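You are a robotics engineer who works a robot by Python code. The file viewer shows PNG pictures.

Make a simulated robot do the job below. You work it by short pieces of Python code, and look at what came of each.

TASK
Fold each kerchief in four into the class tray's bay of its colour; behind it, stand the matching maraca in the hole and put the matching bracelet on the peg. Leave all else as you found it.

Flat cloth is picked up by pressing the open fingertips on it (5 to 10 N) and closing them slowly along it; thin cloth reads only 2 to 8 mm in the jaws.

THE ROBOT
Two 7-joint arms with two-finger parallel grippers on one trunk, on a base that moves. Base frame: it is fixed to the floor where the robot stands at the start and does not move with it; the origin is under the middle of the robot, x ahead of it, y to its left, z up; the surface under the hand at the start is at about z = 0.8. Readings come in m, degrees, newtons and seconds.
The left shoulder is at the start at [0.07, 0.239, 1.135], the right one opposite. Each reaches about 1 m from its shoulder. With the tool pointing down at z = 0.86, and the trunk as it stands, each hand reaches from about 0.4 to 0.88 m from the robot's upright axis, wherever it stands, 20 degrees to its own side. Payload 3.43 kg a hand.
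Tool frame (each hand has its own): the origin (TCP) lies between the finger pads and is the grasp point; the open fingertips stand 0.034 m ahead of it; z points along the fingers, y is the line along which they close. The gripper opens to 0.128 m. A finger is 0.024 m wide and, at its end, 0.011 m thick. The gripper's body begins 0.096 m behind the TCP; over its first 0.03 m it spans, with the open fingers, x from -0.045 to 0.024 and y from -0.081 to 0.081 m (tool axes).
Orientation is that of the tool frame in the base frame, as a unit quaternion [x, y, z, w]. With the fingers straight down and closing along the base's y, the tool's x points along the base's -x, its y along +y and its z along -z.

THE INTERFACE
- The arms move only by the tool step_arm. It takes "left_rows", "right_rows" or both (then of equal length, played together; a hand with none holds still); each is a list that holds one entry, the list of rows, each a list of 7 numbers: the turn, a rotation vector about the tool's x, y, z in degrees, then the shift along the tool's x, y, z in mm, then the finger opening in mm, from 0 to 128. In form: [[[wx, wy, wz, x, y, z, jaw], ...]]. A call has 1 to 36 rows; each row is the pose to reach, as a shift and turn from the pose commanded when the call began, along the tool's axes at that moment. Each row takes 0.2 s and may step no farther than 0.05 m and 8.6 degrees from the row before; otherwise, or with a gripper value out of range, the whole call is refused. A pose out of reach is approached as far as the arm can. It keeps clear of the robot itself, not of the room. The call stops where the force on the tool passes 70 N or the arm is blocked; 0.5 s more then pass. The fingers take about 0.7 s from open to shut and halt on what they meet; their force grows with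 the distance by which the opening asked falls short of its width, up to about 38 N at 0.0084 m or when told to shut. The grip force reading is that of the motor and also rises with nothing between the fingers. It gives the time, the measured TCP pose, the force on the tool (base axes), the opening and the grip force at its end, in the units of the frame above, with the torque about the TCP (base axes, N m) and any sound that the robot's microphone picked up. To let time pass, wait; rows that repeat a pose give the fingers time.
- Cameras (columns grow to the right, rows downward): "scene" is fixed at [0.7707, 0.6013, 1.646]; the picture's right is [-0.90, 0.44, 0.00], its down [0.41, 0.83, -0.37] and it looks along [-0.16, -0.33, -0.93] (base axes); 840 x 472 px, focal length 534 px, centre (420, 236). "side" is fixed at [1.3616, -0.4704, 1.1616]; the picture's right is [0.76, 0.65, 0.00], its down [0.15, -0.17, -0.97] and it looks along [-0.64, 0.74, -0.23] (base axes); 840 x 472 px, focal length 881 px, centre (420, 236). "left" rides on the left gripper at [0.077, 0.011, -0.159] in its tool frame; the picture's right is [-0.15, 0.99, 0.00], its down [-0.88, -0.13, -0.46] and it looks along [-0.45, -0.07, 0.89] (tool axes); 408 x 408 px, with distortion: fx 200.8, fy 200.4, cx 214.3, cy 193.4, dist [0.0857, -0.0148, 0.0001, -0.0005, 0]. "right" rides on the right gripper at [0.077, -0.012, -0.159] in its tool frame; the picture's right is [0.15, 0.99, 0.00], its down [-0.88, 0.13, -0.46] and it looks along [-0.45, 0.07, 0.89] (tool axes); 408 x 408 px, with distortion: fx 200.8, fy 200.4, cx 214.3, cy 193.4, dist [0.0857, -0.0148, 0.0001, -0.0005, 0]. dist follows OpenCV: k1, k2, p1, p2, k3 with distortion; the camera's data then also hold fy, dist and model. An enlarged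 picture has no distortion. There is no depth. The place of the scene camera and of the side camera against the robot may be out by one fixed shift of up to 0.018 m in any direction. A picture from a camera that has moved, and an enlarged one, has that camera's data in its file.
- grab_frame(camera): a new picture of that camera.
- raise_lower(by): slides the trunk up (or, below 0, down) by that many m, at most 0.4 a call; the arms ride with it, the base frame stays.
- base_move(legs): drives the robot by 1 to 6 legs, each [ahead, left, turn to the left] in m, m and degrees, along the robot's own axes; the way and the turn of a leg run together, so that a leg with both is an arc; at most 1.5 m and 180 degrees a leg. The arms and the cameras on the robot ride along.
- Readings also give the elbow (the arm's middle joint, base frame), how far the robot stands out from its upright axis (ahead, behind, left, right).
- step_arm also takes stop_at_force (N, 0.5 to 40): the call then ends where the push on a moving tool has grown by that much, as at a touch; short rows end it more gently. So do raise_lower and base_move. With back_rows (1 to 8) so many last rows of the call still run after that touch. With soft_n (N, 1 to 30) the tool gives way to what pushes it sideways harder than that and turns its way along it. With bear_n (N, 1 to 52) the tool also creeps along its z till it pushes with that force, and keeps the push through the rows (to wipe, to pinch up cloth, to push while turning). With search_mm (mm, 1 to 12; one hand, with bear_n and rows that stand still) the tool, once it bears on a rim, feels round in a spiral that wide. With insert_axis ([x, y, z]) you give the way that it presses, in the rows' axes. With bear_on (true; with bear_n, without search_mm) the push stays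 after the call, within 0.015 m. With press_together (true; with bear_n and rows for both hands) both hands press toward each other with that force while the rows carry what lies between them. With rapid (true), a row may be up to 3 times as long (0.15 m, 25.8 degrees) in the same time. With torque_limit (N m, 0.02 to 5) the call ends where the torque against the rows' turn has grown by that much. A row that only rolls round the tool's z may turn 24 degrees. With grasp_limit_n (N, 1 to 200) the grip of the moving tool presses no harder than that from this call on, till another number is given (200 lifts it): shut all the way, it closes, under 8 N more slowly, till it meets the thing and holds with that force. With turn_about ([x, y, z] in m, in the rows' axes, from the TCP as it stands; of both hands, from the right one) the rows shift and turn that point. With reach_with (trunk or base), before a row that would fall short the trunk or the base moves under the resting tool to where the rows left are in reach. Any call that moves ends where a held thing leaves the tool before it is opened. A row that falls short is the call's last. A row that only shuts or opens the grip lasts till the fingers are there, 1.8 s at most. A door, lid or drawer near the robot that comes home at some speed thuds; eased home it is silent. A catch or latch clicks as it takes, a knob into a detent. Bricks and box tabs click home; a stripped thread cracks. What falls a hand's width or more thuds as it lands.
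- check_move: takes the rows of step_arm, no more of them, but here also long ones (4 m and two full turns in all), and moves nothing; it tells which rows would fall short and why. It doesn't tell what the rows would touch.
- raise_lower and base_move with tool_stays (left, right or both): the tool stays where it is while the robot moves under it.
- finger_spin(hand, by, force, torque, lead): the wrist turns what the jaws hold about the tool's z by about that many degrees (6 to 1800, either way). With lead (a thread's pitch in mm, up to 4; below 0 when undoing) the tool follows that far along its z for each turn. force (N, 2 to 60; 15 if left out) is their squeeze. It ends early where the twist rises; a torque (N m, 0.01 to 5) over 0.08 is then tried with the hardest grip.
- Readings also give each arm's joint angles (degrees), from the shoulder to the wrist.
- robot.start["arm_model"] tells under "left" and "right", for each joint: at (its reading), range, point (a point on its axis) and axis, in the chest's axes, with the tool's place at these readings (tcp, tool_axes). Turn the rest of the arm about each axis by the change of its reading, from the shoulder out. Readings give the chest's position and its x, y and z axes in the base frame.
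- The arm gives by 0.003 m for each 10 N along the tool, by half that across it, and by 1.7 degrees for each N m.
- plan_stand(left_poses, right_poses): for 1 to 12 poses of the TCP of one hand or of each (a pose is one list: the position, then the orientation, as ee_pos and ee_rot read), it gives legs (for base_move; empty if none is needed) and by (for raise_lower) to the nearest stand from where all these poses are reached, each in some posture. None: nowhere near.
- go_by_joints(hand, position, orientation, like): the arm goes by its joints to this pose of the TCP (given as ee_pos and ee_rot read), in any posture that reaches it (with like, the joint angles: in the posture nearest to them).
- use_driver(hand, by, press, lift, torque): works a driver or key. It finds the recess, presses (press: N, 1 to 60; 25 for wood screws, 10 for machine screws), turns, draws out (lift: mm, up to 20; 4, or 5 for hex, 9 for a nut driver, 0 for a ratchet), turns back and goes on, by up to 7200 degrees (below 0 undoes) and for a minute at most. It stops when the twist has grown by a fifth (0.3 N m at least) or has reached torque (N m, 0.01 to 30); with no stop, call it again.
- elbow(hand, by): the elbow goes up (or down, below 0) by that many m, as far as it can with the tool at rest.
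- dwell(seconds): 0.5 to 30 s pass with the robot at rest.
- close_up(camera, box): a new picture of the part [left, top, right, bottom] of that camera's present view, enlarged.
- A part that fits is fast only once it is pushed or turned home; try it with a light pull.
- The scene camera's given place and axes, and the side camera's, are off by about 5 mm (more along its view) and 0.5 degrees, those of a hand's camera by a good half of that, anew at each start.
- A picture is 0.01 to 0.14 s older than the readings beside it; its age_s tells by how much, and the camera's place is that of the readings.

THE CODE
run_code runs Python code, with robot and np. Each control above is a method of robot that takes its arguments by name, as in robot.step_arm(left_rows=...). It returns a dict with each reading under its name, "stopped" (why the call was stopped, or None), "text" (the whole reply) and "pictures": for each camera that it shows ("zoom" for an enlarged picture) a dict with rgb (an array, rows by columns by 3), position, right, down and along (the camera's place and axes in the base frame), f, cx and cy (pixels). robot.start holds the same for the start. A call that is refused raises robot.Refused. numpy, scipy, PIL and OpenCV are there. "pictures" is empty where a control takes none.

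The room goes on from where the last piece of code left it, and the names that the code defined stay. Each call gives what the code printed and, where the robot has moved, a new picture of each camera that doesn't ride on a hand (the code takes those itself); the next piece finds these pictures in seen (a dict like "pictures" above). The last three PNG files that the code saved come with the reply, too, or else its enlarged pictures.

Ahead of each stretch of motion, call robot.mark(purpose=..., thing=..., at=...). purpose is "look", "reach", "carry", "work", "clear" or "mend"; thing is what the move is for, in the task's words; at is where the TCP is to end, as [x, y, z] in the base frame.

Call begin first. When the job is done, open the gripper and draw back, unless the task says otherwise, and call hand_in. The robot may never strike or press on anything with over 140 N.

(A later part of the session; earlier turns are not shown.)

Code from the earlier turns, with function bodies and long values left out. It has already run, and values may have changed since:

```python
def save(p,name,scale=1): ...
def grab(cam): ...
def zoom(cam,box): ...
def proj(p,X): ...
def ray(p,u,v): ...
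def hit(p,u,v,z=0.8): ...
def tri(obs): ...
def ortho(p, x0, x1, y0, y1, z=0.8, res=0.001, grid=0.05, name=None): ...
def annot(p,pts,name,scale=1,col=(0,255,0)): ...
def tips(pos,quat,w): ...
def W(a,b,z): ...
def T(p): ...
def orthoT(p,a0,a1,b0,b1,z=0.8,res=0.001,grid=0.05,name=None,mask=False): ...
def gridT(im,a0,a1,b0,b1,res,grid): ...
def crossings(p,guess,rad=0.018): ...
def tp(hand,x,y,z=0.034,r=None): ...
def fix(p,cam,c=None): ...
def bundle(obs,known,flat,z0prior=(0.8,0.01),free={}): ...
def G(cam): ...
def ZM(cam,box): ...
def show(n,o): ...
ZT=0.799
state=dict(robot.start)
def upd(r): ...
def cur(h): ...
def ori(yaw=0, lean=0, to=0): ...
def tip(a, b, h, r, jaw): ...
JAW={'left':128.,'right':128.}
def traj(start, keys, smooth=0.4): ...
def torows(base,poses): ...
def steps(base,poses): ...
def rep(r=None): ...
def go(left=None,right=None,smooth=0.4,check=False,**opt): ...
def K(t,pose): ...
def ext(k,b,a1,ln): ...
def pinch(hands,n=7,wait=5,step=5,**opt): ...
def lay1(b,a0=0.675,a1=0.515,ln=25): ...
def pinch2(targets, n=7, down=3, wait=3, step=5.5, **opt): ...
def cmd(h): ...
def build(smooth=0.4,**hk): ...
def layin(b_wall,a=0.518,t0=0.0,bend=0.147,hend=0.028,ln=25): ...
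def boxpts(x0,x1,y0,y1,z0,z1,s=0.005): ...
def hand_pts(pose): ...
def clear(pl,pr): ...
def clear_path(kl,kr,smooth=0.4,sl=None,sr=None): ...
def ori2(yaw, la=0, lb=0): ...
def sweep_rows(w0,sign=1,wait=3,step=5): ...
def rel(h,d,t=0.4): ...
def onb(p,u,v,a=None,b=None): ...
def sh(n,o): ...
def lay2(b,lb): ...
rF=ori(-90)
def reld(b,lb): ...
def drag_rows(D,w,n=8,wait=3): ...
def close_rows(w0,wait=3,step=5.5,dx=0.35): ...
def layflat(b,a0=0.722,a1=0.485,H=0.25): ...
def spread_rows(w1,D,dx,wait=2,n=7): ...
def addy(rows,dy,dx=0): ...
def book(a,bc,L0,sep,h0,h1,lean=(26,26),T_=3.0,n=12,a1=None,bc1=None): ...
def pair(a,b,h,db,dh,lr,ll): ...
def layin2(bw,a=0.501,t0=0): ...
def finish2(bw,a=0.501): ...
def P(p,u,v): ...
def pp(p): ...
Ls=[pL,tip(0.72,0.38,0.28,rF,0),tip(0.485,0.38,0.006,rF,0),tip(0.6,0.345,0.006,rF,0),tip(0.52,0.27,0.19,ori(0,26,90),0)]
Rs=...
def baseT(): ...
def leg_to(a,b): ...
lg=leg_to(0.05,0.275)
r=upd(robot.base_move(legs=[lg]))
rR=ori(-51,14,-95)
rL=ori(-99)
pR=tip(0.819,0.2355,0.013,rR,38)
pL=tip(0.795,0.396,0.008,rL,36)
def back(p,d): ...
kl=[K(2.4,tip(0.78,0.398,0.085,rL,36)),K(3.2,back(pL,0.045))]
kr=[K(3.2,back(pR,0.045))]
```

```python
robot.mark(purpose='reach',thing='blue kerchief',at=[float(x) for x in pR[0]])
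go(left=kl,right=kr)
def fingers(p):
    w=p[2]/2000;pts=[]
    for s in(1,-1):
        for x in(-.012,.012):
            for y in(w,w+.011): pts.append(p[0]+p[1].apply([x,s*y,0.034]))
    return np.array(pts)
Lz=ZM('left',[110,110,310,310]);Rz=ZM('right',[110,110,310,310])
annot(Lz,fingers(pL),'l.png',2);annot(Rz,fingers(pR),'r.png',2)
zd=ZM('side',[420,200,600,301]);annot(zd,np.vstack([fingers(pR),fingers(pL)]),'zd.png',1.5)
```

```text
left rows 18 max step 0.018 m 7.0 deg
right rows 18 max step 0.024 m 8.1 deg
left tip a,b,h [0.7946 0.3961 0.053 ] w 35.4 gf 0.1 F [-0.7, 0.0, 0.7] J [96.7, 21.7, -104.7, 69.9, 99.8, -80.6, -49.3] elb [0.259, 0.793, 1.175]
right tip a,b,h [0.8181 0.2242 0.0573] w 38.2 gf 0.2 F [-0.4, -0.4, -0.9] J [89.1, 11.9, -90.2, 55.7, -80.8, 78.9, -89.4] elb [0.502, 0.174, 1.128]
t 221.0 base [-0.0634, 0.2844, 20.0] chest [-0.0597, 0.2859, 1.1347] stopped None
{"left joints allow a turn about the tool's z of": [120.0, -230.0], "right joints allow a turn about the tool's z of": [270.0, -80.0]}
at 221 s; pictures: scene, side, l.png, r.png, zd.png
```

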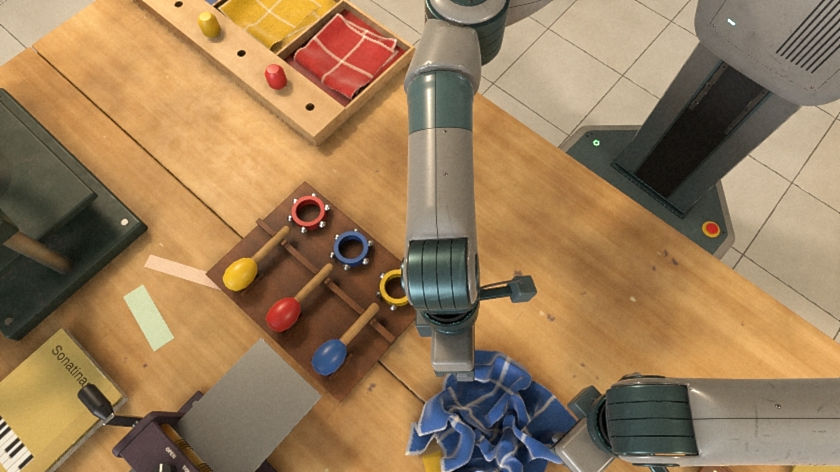

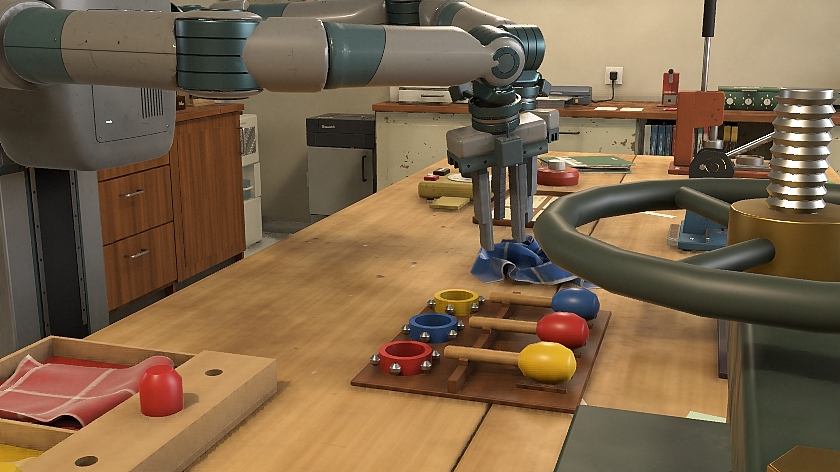

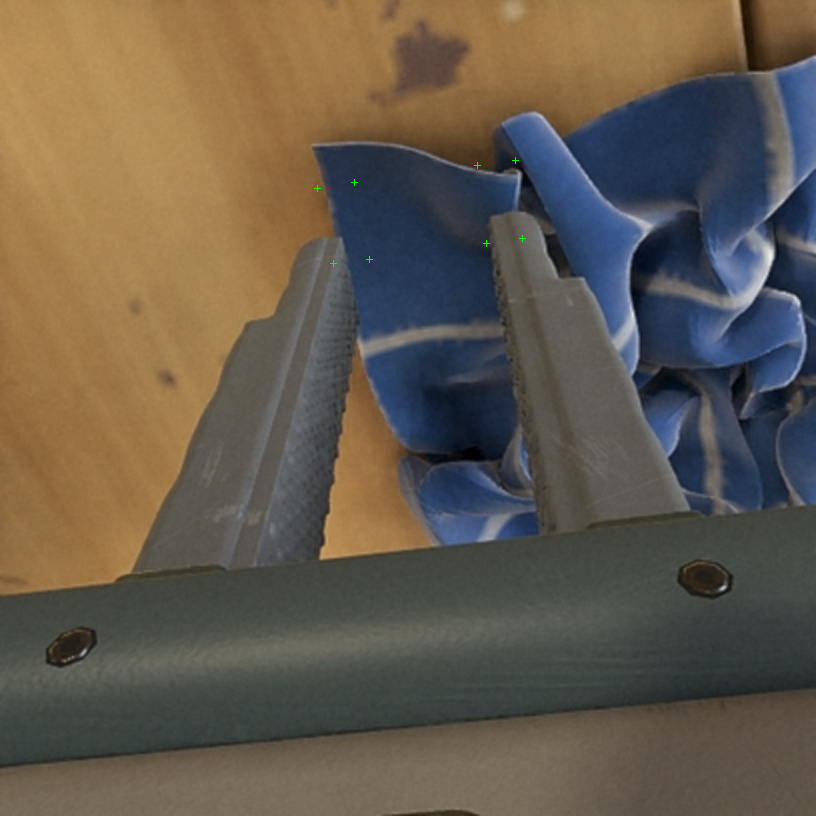

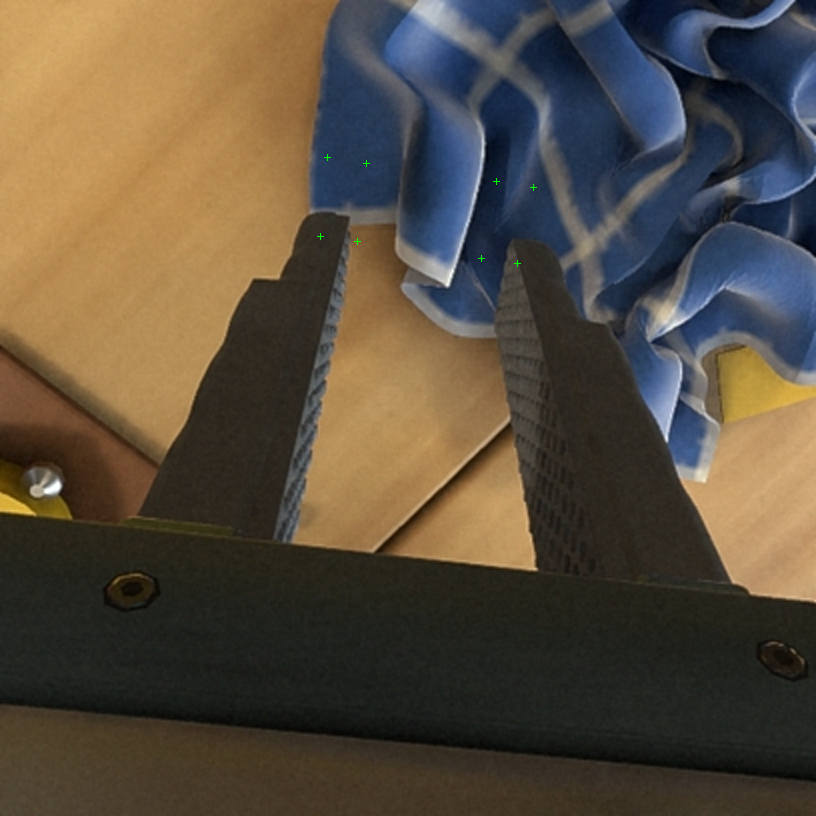

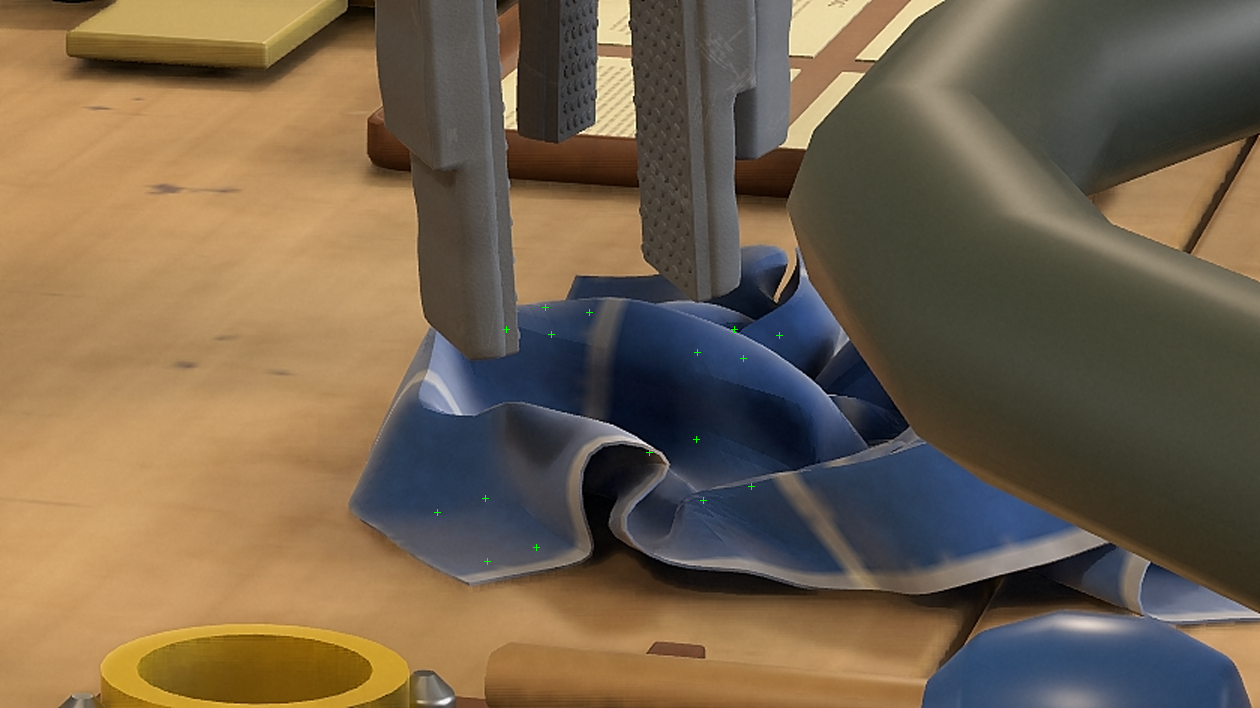

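```python
pR=tip(0.8155,0.240,0.012,rR,38);pL=tip(0.796,0.393,0.006,rL,36)
robot.mark(purpose='reach',thing='blue kerchief',at=[float(x) for x in pR[0]])
go(left=[K(0.8,pL)],right=[K(0.8,pR),K(1.0,pR),K(1.6,(pR[0],pR[1],0))],smooth=0.2)
r=upd(robot.step_arm(left_rows=[close_rows(36,wait=3)],bear_n=7));JAW['left']=0.;rep(r)
Lz=ZM('left',[110,110,310,310]);Rz=ZM('right',[110,110,310,310])
save(Lz,'l.png',1.6);save(Rz,'r.png',1.6)
zd=ZM('side',[420,200,600,301]);save(zd,'zd.png',1.3)
```

```text
left rows 9 max step 0.012 m 0.0 deg
right rows 9 max step 0.012 m 0.0 deg
left tip a,b,h [0.7961 0.3928 0.0062] w 35.4 gf 0.0 F [-0.3, 0.1, 0.8] J [92.6, 20.9, -104.9, 68.5, 97.2, -77.8, -49.3] elb [0.264, 0.788, 1.146]
right tip a,b,h [0.8155 0.2399 0.0114] w 2.4 gf 6.7 F [0.2, -0.6, -0.7] J [85.7, 10.0, -91.2, 54.2, -82.5, 75.9, -89.4] elb [0.497, 0.187, 1.102]
t 228.5 base [-0.0634, 0.2844, 20.0] chest [-0.0597, 0.286, 1.1347] stopped None
{'left_mean force': [0.1, 0.23, 0.74], 'right_mean force': [-0.01, -0.63, -0.69], "left joints allow a turn about the tool's z of": [120.0, -230.0], "right joints allow a turn about the tool's z of": [260.0, -80.0]}
left tip a,b,h [0.7967 0.3923 0.0021] w 0.0 gf 22.4 F [0.9, 0.1, 7.2] J [92.0, 21.0, -104.5, 68.3, 96.6, -77.4, -49.3] elb [0.264, 0.789, 1.141]
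right tip a,b,h [0.8155 0.2395 0.0115] w 2.4 gf 5.9 F [0.2, -0.9, -0.4] J [85.7, 9.9, -91.2, 54.0, -82.5, 75.9, -89.5] elb [0.497, 0.188, 1.102]
t 232.5 base [-0.0634, 0.2844, 20.0] chest [-0.0601, 0.2856, 1.1347] stopped None
{"left joints allow a turn about the tool's z of": [120.0, -220.0]}
at 233 s; pictures: scene, side, l.png, r.png, zd.png
```

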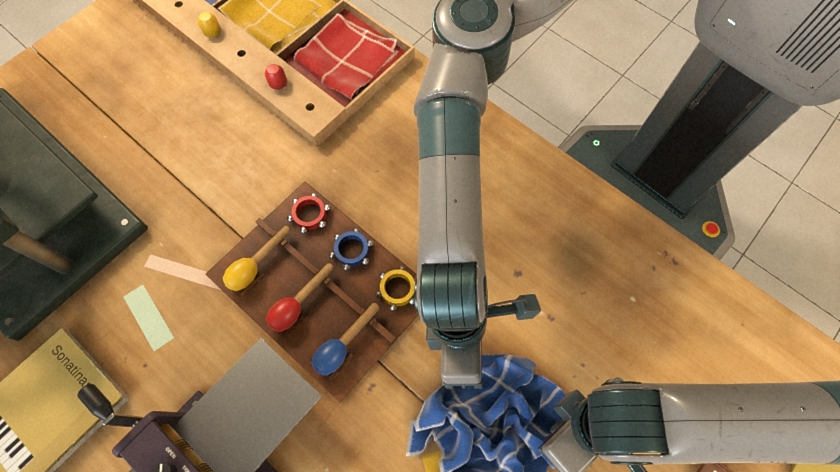

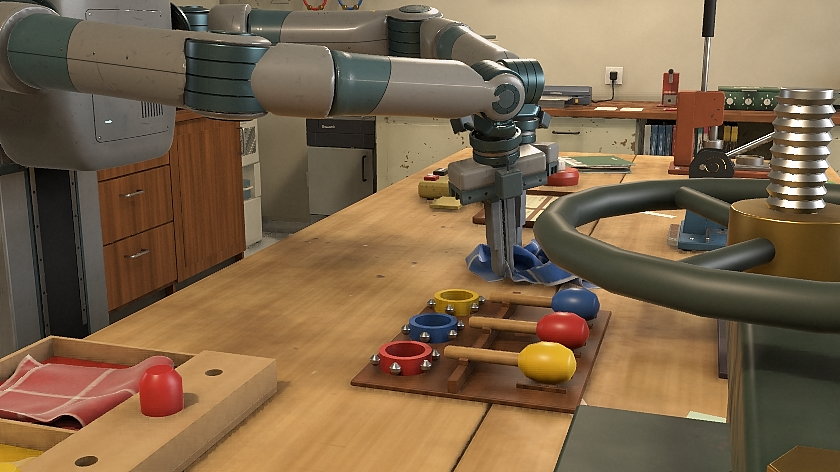

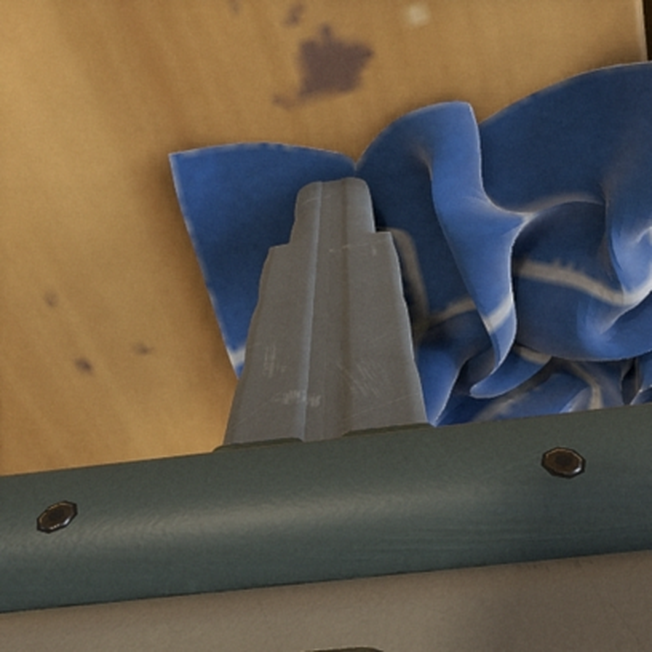

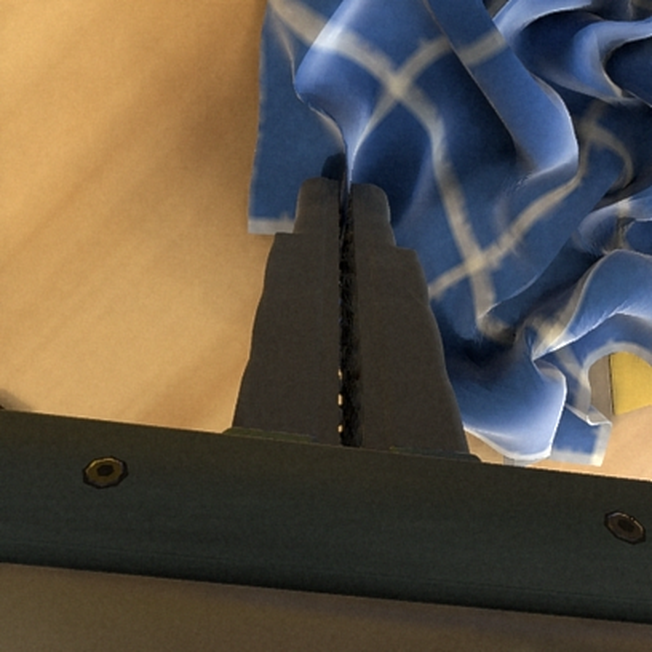

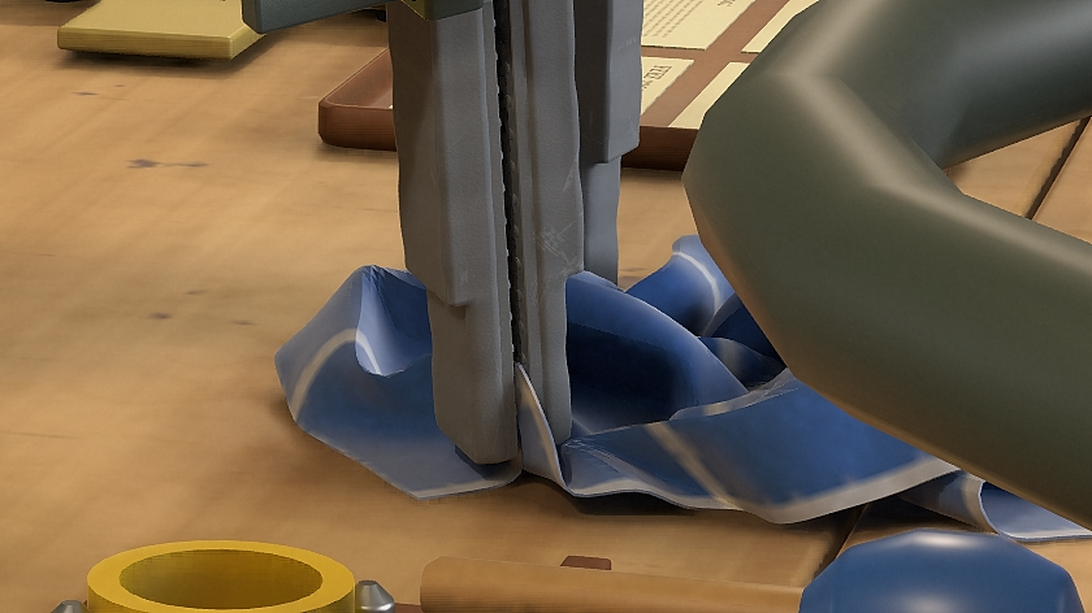

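```python
Lz=ZM('left',[130,110,270,250]);save(Lz,'l.png',2)
orthoT(Lz,0.72,0.90,0.30,0.46,z=ZT+0.003,res=0.00025,grid=0.02,name='o1.png')
zs=ZM('scene',[480,360,620,472]);save(zs,'zs.png',1.3)
```

```text
at 233 s; pictures: l.png, o1.png, zs.png
```

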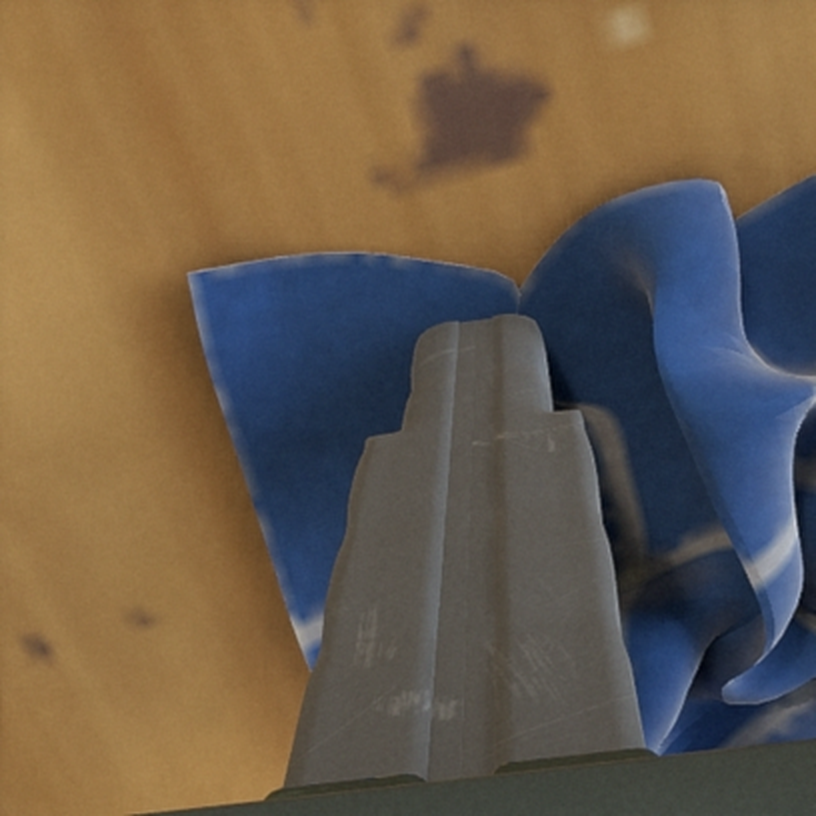

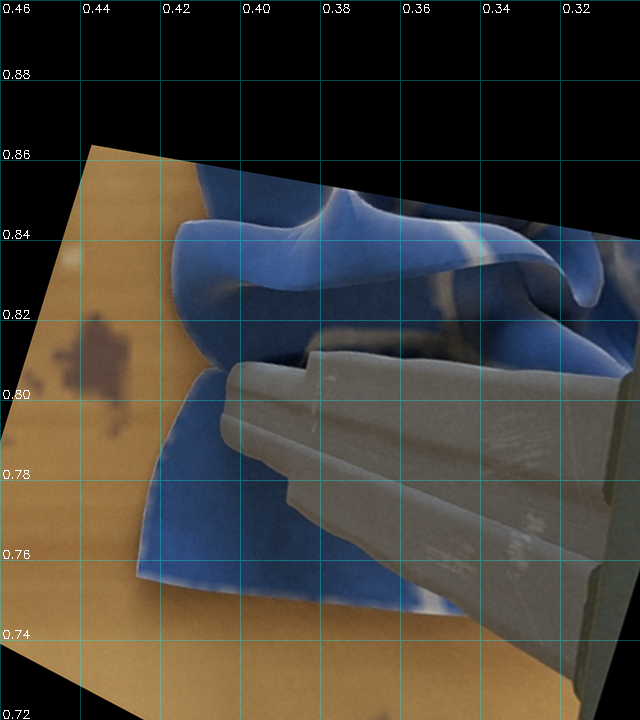

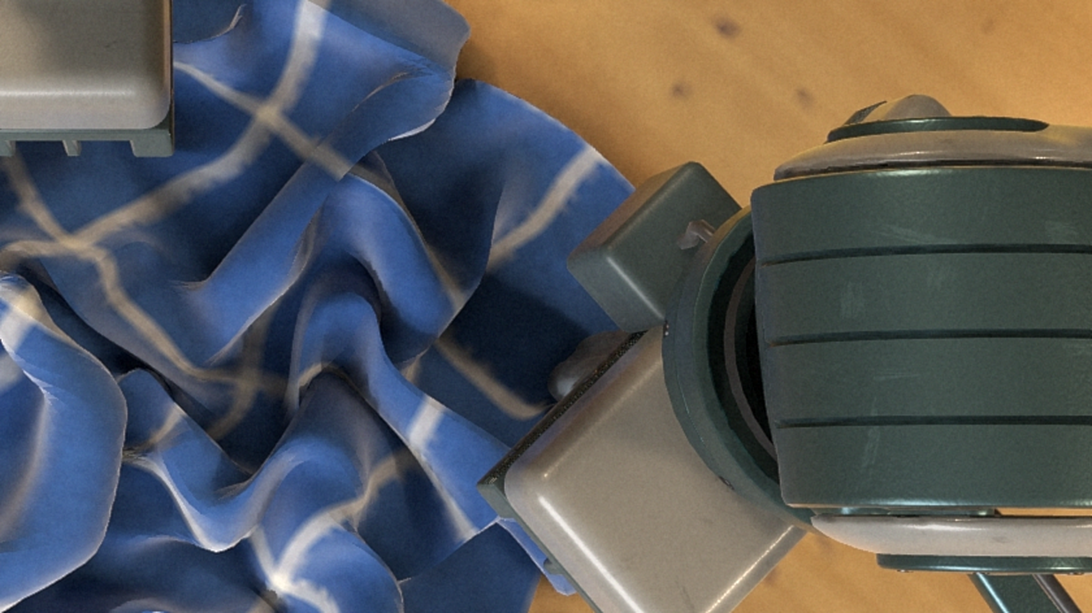

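```python
robot.mark(purpose='mend',thing='blue kerchief',at=[float(x) for x in tip(0.796,0.388,0.03,rL,34)[0]])
go(left=[K(0.3,tip(0.7965,0.391,0.018,rL,4)),K(0.7,tip(0.796,0.388,0.032,rL,34))],smooth=0.2)
Lz=ZM('left',[130,110,290,270])
annot(Lz,fingers(tip(0.796,0.388,0.003,rL,34)),'l.png',2)
orthoT(Lz,0.72,0.90,0.30,0.46,z=ZT+0.008,res=0.00025,grid=0.02,name='o1.png')
zs=ZM('scene',[480,360,620,472]);save(zs,'zs.png',1.3)
```

```text
left rows 5 max step 0.012 m 0.2 deg
left tip a,b,h [0.7955 0.3887 0.0319] w 35.0 gf 0.2 F [-0.1, 0.2, 0.0] J [94.0, 20.8, -103.1, 68.6, 97.7, -80.5, -49.0] elb [0.264, 0.788, 1.156]
right tip a,b,h [0.8158 0.2395 0.0117] w 2.4 gf 6.2 F [0.1, -0.7, -0.7] J [85.7, 10.0, -91.2, 54.1, -82.5, 75.9, -89.5] elb [0.497, 0.187, 1.102]
t 234.1 base [-0.0634, 0.2844, 20.0] chest [-0.0597, 0.286, 1.1347] stopped None
{"left joints allow a turn about the tool's z of": [120.0, -230.0]}
at 234 s; pictures: scene, side, l.png, o1.png, zs.png
```

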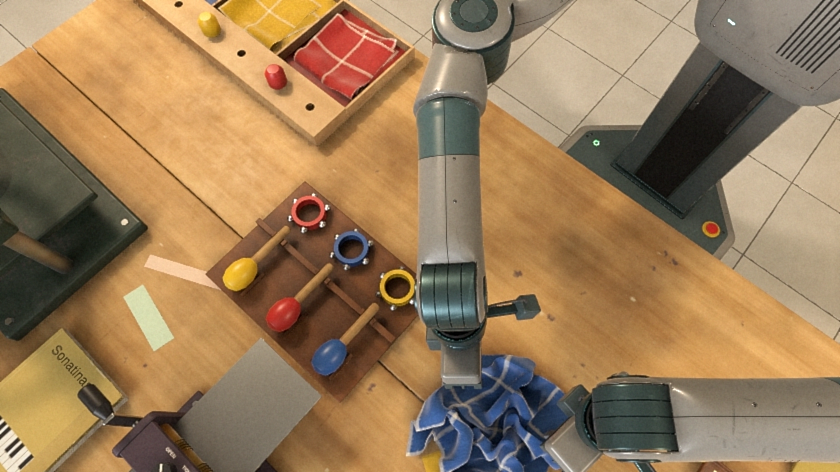

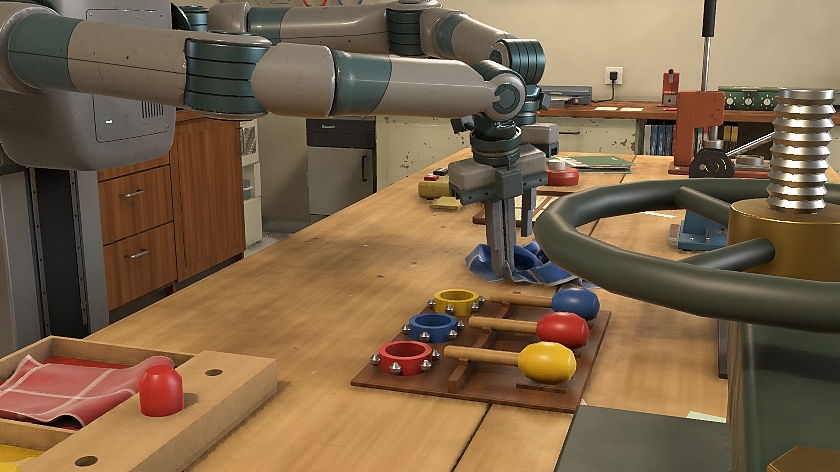

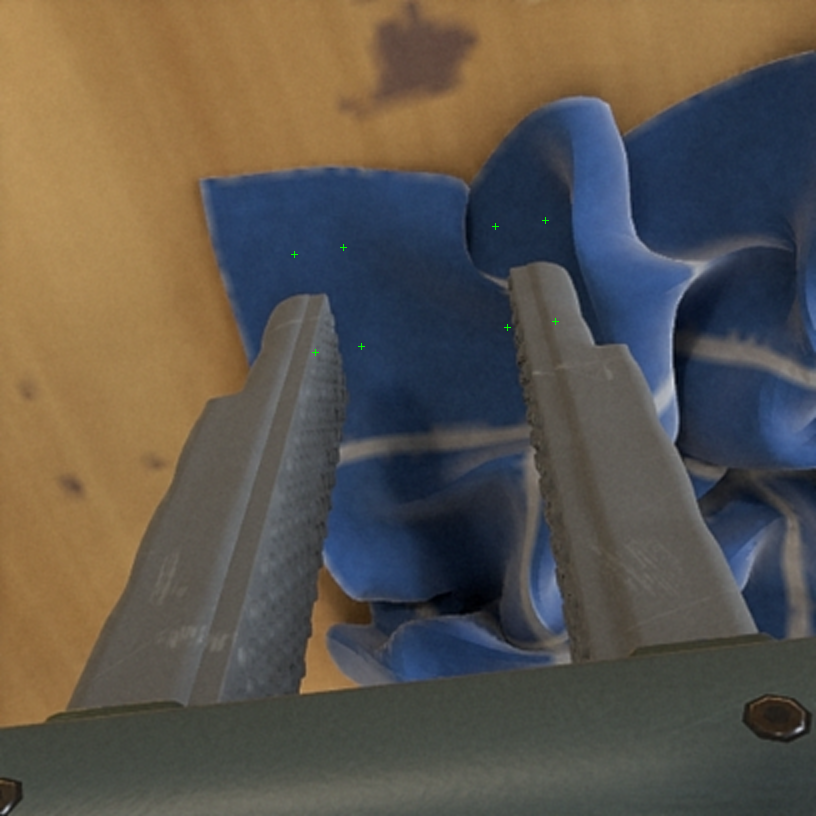

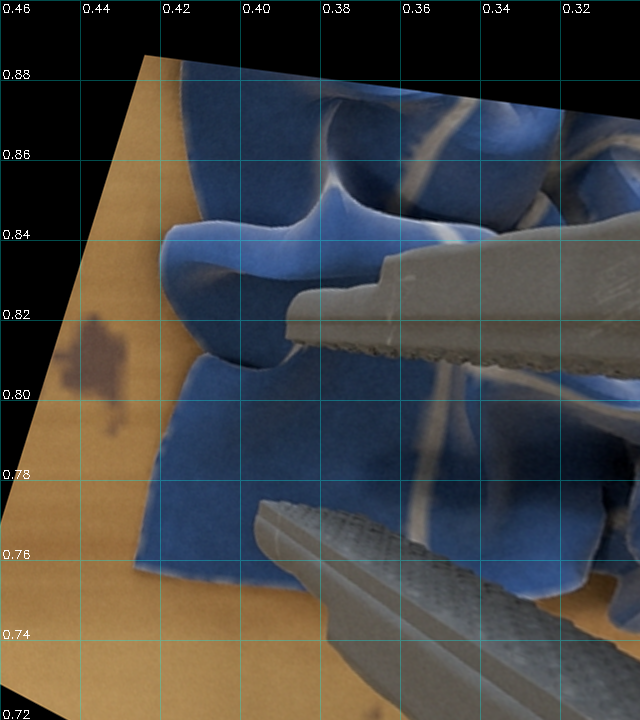

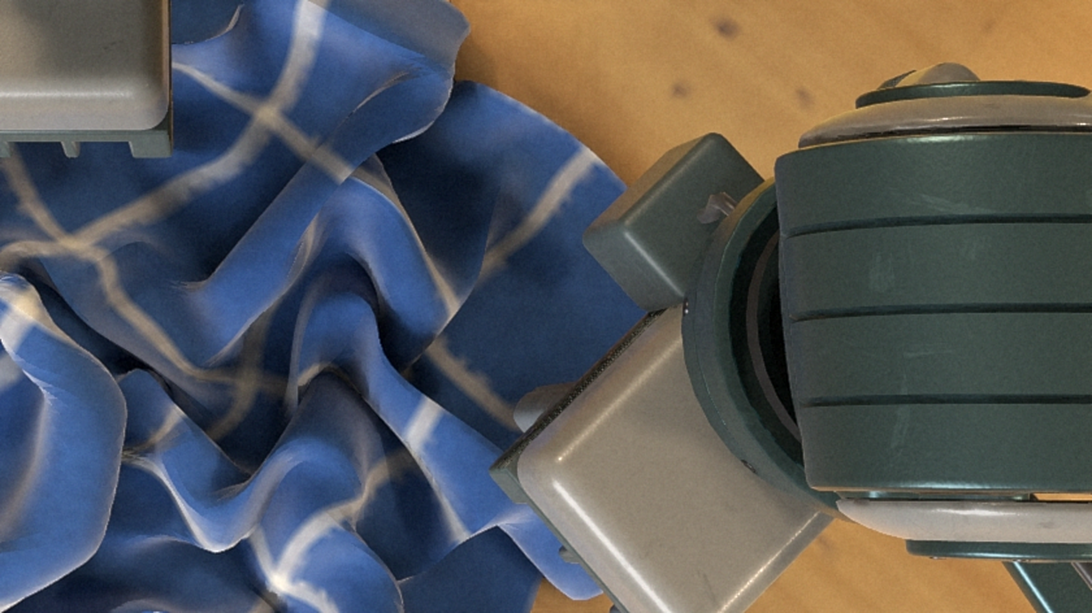

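```python
rL=ori(-97)
pL=tip(0.786,0.368,0.006,rL,36)
print(clear(pL,cmd('right')))
robot.mark(purpose='mend',thing='blue kerchief',at=[float(x) for x in pL[0]])
go(left=[K(0.4,tip(0.787,0.369,0.024,rL,36)),K(0.8,pL)],smooth=0.2)
r=upd(robot.step_arm(left_rows=[close_rows(36,wait=3)],bear_n=7));JAW['left']=0.;rep(r)
Lz=ZM('left',[130,110,290,270]);save(Lz,'l.png',2)
```

```text
(np.float64(0.097), np.float64(0.032))
left rows 5 max step 0.011 m 0.9 deg
left tip a,b,h [0.7863 0.3674 0.0059] w 35.0 gf 0.1 F [0.0, 0.4, 0.2] J [92.8, 19.0, -104.7, 69.3, 97.4, -78.0, -45.1] elb [0.272, 0.777, 1.145]
right tip a,b,h [0.8158 0.2396 0.0118] w 2.4 gf 5.5 F [-0.1, -0.4, -1.0] J [86.1, 10.0, -91.6, 54.2, -82.0, 75.8, -89.4] elb [0.4971, 0.187, 1.103]
t 235.6 base [-0.0634, 0.2844, 20.0] chest [-0.0596, 0.2858, 1.1325] stopped None
{"left joints allow a turn about the tool's z of": [120.0, -220.0]}
left tip a,b,h [0.7857 0.3672 0.0015] w 0.0 gf 19.2 F [-0.4, 1.1, 7.0] J [92.2, 19.0, -104.3, 69.3, 96.7, -78.0, -44.8] elb [0.272, 0.7769, 1.14]
right tip a,b,h [0.8155 0.2394 0.0119] w 2.4 gf 6.0 F [0.2, 0.0, -0.9] J [86.0, 10.0, -91.6, 54.1, -82.0, 75.8, -89.5] elb [0.497, 0.188, 1.102]
t 243.7 base [-0.0634, 0.2844, 20.0] chest [-0.0603, 0.2856, 1.1325] stopped None
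{"left joints allow a turn about the tool's z of": [120.0, -220.0]}
at 244 s; pictures: scene, side, l.png
```

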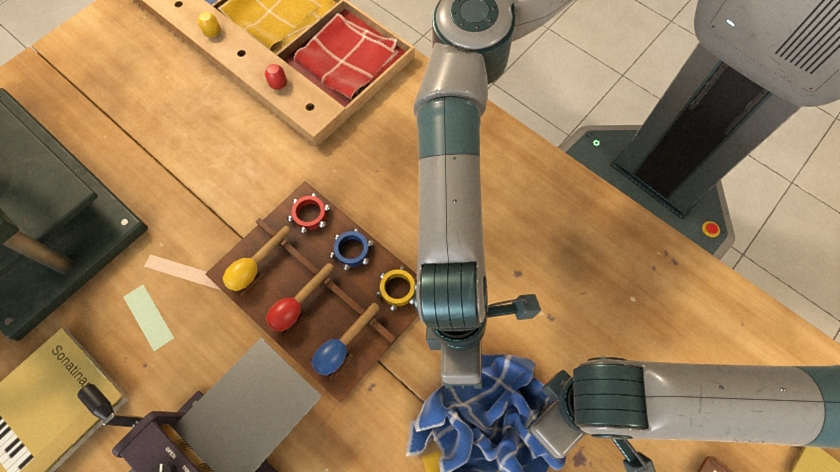

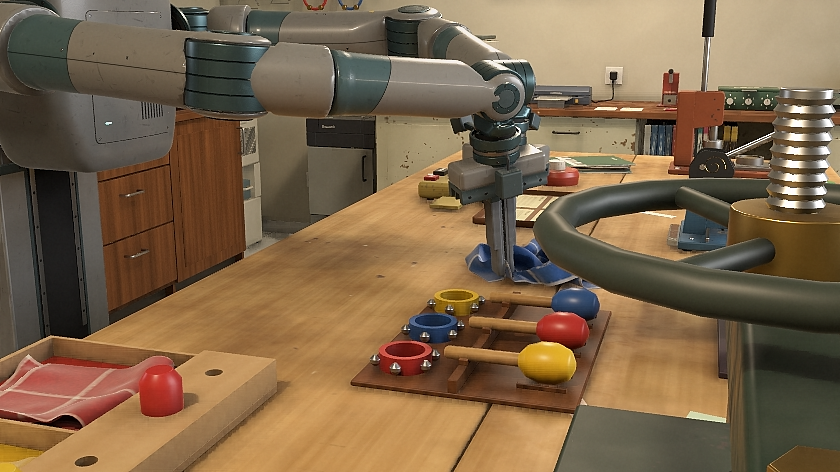

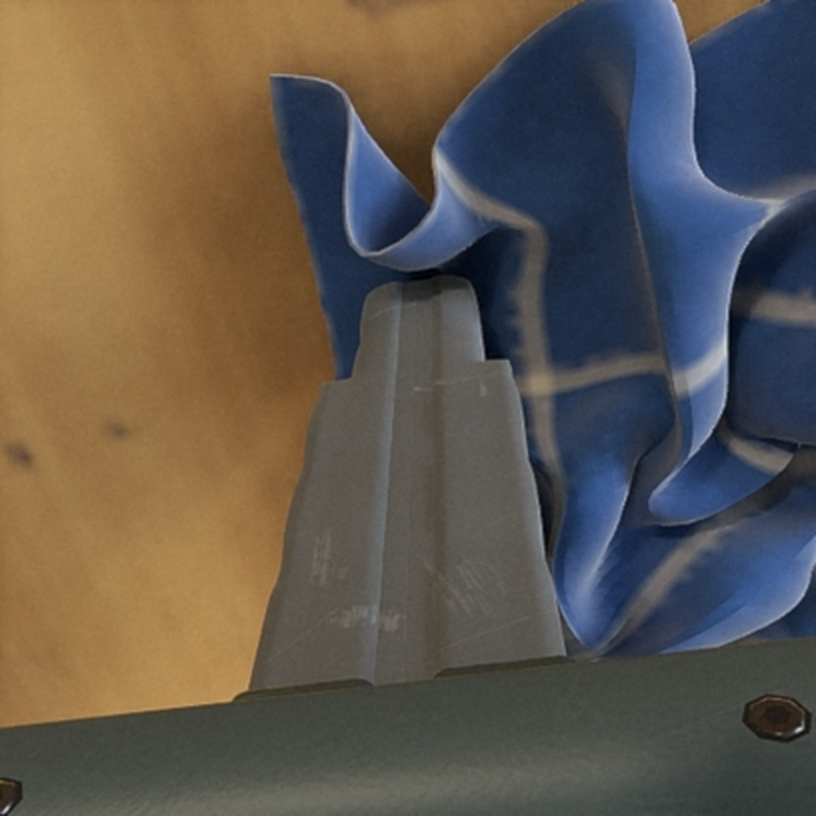

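```python
robot.mark(purpose='mend',thing='blue kerchief',at=[float(x) for x in tip(0.786,0.38,0.045,rL,36)[0]])
go(left=[K(0.45,tip(0.786,0.367,0.034,rL,4)),K(0.9,tip(0.786,0.380,0.048,rL,36))],smooth=0.2)
Lz2=ZM('left',[130,110,290,270]);save(Lz2,'l.png',2)
orthoT(Lz2,0.72,0.90,0.30,0.46,z=ZT+0.012,res=0.00025,grid=0.02,name='o1.png')
zd=ZM('side',[450,215,570,283]);save(zd,'zd.png',1.3)
```

```text
left rows 6 max step 0.016 m 0.1 deg
left tip a,b,h [0.7864 0.3809 0.047 ] w 37.0 gf 0.0 F [0.1, -0.1, 0.0] J [95.5, 21.0, -103.0, 70.9, 98.5, -81.2, -45.1] elb [0.263, 0.788, 1.167]
right tip a,b,h [0.8156 0.2397 0.0118] w 2.4 gf 5.9 F [-0.2, -0.3, 0.1] J [85.9, 10.0, -91.7, 54.2, -82.1, 75.7, -89.5] elb [0.497, 0.188, 1.103]
t 245.9 base [-0.0634, 0.2844, 20.0] chest [-0.0597, 0.286, 1.1344] stopped None
{"left joints allow a turn about the tool's z of": [120.0, -220.0]}
at 246 s; pictures: scene, side, l.png, o1.png, zd.png
```

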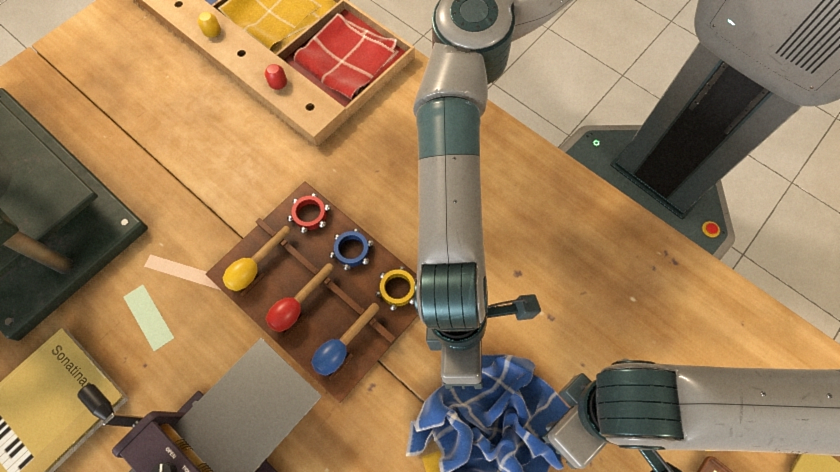

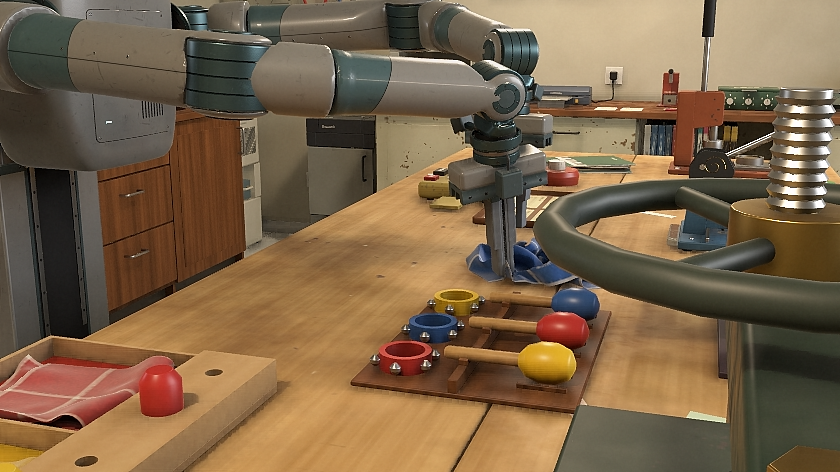

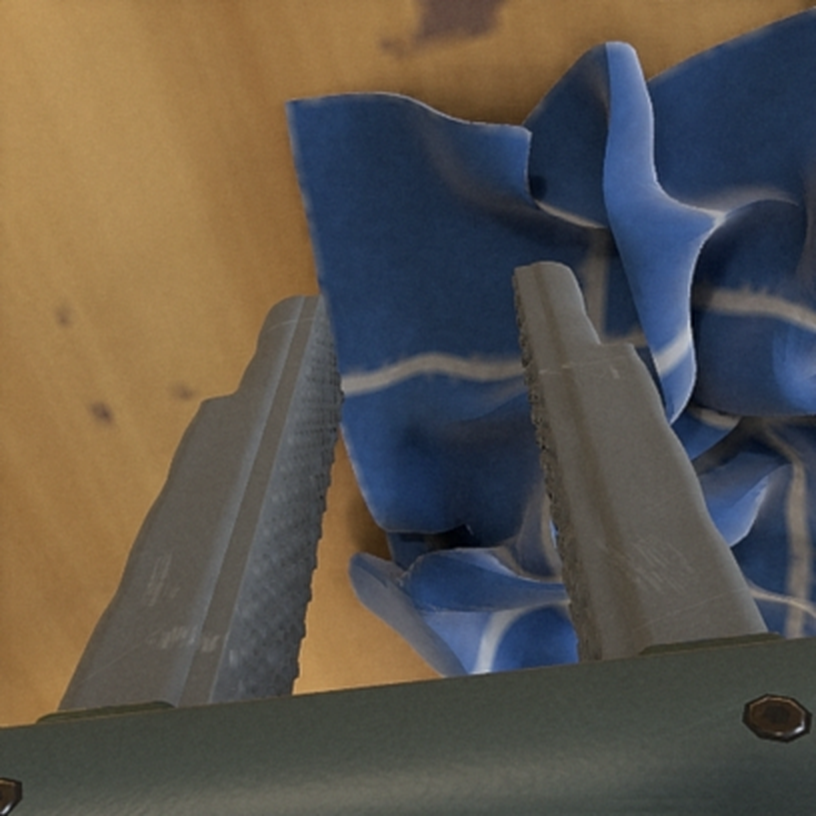

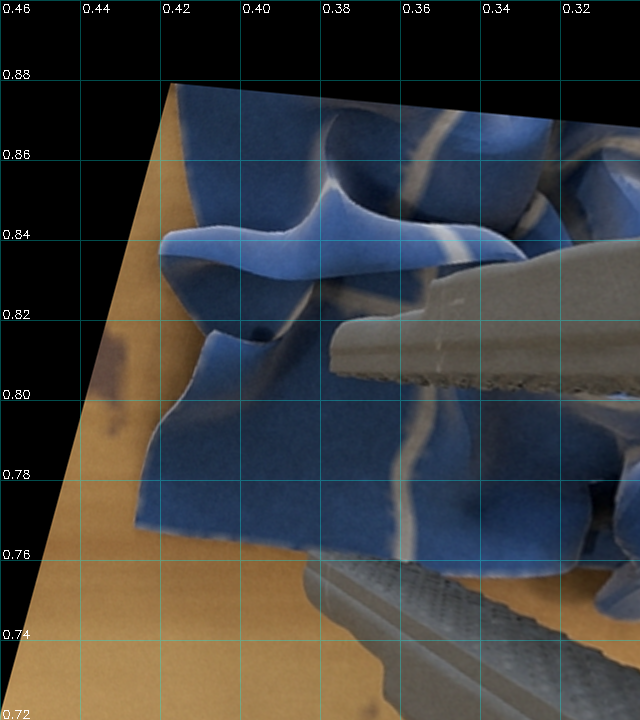

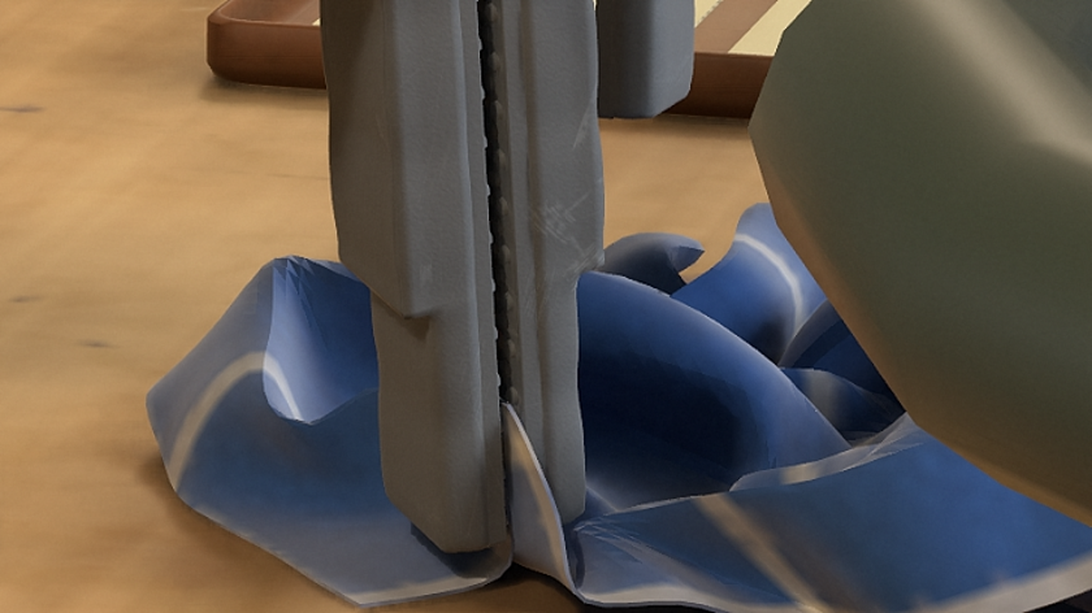

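```python
c1=sh('cone crest',[(Lz2,527/2,128/2),(zd,702/1.3,250/1.3)])
c2=sh('tall ridge end',[(Lz2,618/2,43/2),(zd,765/1.3,204/1.3)])
c3=sh('midline peak',[(Lz2,722/2,214/2),(zd,790/1.3,290/1.3)])
for h in(0.002,0.01,0.02): print(h,T(hit(Lz2,288/2,101/2,ZT+h)).round(4))
rL=ori(-100,8,170)
pL=tip(0.8025,0.402,0.008,rL,35)
F=fingers(pL);print((T(F)-[0,0,ZT]).round(4))
annot(Lz2,F,'l.png',2)
pL2=(pL[0]-pL[1].apply([0,0,0.014]),rL,35);annot(Lz2,fingers(pL2),'l2.png',2)
```

```text
cone crest [0.8172 0.4083 0.0146] [0.0005, 0.0005]
tall ridge end [0.8323 0.4202 0.0218] [0.0055, 0.0055]
midline peak [0.8465 0.3785 0.0173] [0.0073, 0.0073]
0.002 [0.767  0.4251 0.801 ]
0.01 [0.7684 0.4262 0.809 ]
0.02 [0.7702 0.4275 0.819 ]
[[0.8175 0.3872 0.0104]
 [0.8282 0.3853 0.012 ]
 [0.8217 0.4108 0.0104]
 [0.8324 0.4089 0.012 ]
 [0.7833 0.3932 0.0056]
 [0.7726 0.3951 0.004 ]
 [0.7875 0.4168 0.0056]
 [0.7768 0.4187 0.004 ]]
at 246 s; pictures: l.png, l2.png
```

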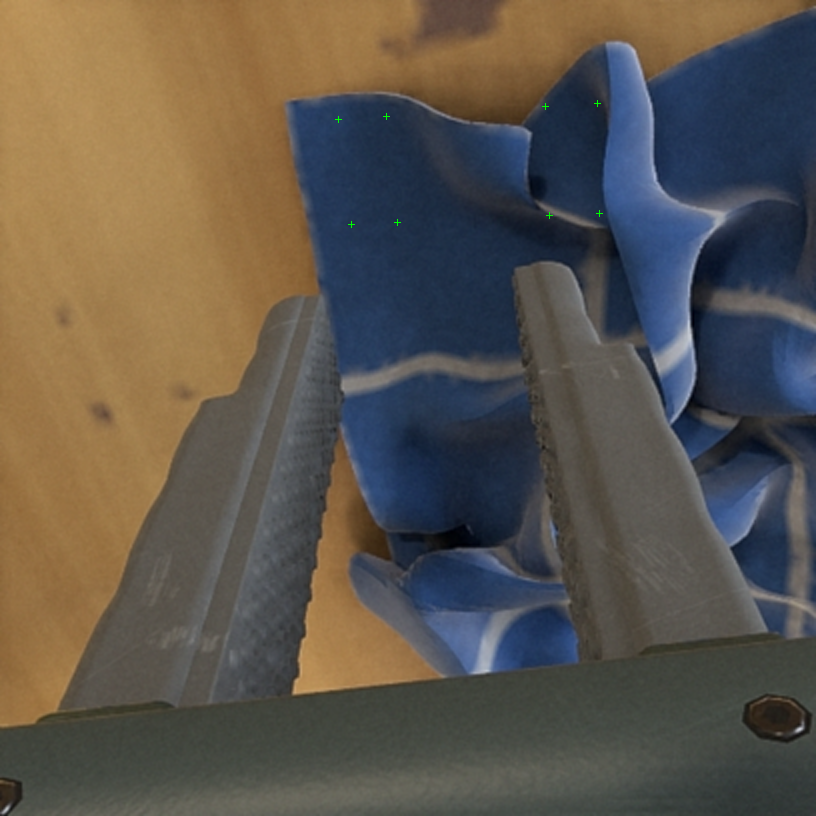

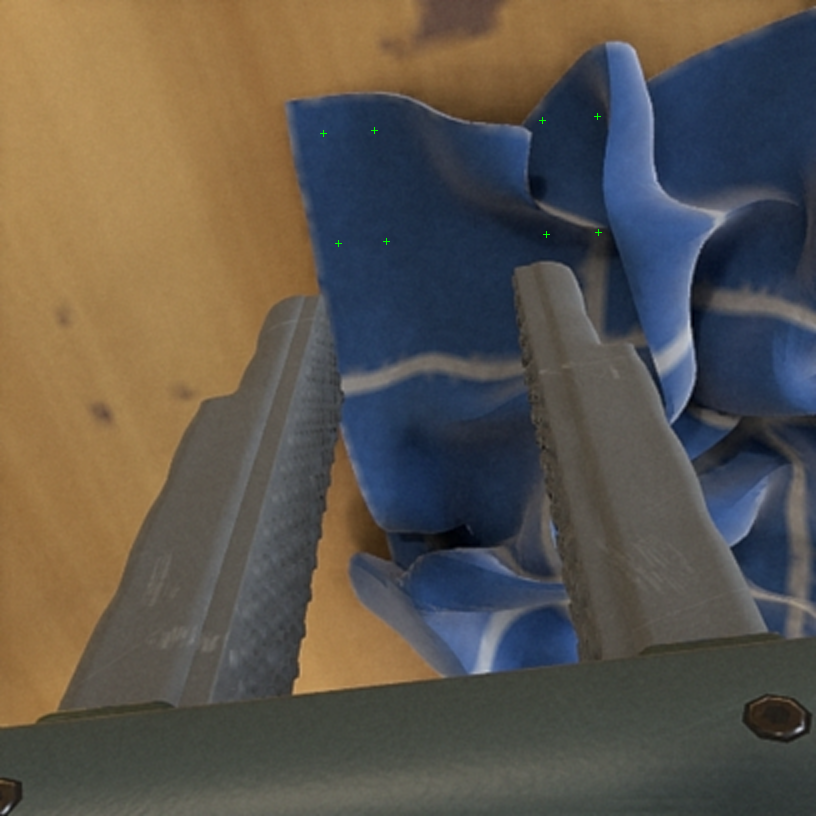

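```python
rL=ori(-100,4,170)
pL=tip(0.8025,0.4035,0.0065,rL,35)
robot.mark(purpose='mend',thing='blue kerchief',at=[float(x) for x in pL[0]])
go(left=[K(0.5,back(pL,0.032)),K(1.1,pL)],smooth=0.2)
Lz=ZM('left',[130,110,290,270]);save(Lz,'l.png',2)
```

```text
left rows 7 max step 0.011 m 2.1 deg
left tip a,b,h [0.8024 0.4037 0.0068] w 33.9 gf 0.1 F [-0.2, -0.1, 0.7] J [92.3, 23.7, -103.6, 72.7, 92.6, -75.7, -47.9] elb [0.251, 0.8051, 1.143]
right tip a,b,h [0.8156 0.2398 0.0119] w 2.4 gf 6.1 F [0.0, -0.5, -0.2] J [85.9, 10.0, -91.7, 54.2, -82.1, 75.7, -89.5] elb [0.497, 0.188, 1.103]
t 247.6 base [-0.0634, 0.2844, 20.0] chest [-0.0598, 0.2861, 1.1344] stopped None
{"left joints allow a turn about the tool's z of": [120.0, -220.0]}
at 248 s; pictures: scene, side, l.png
```

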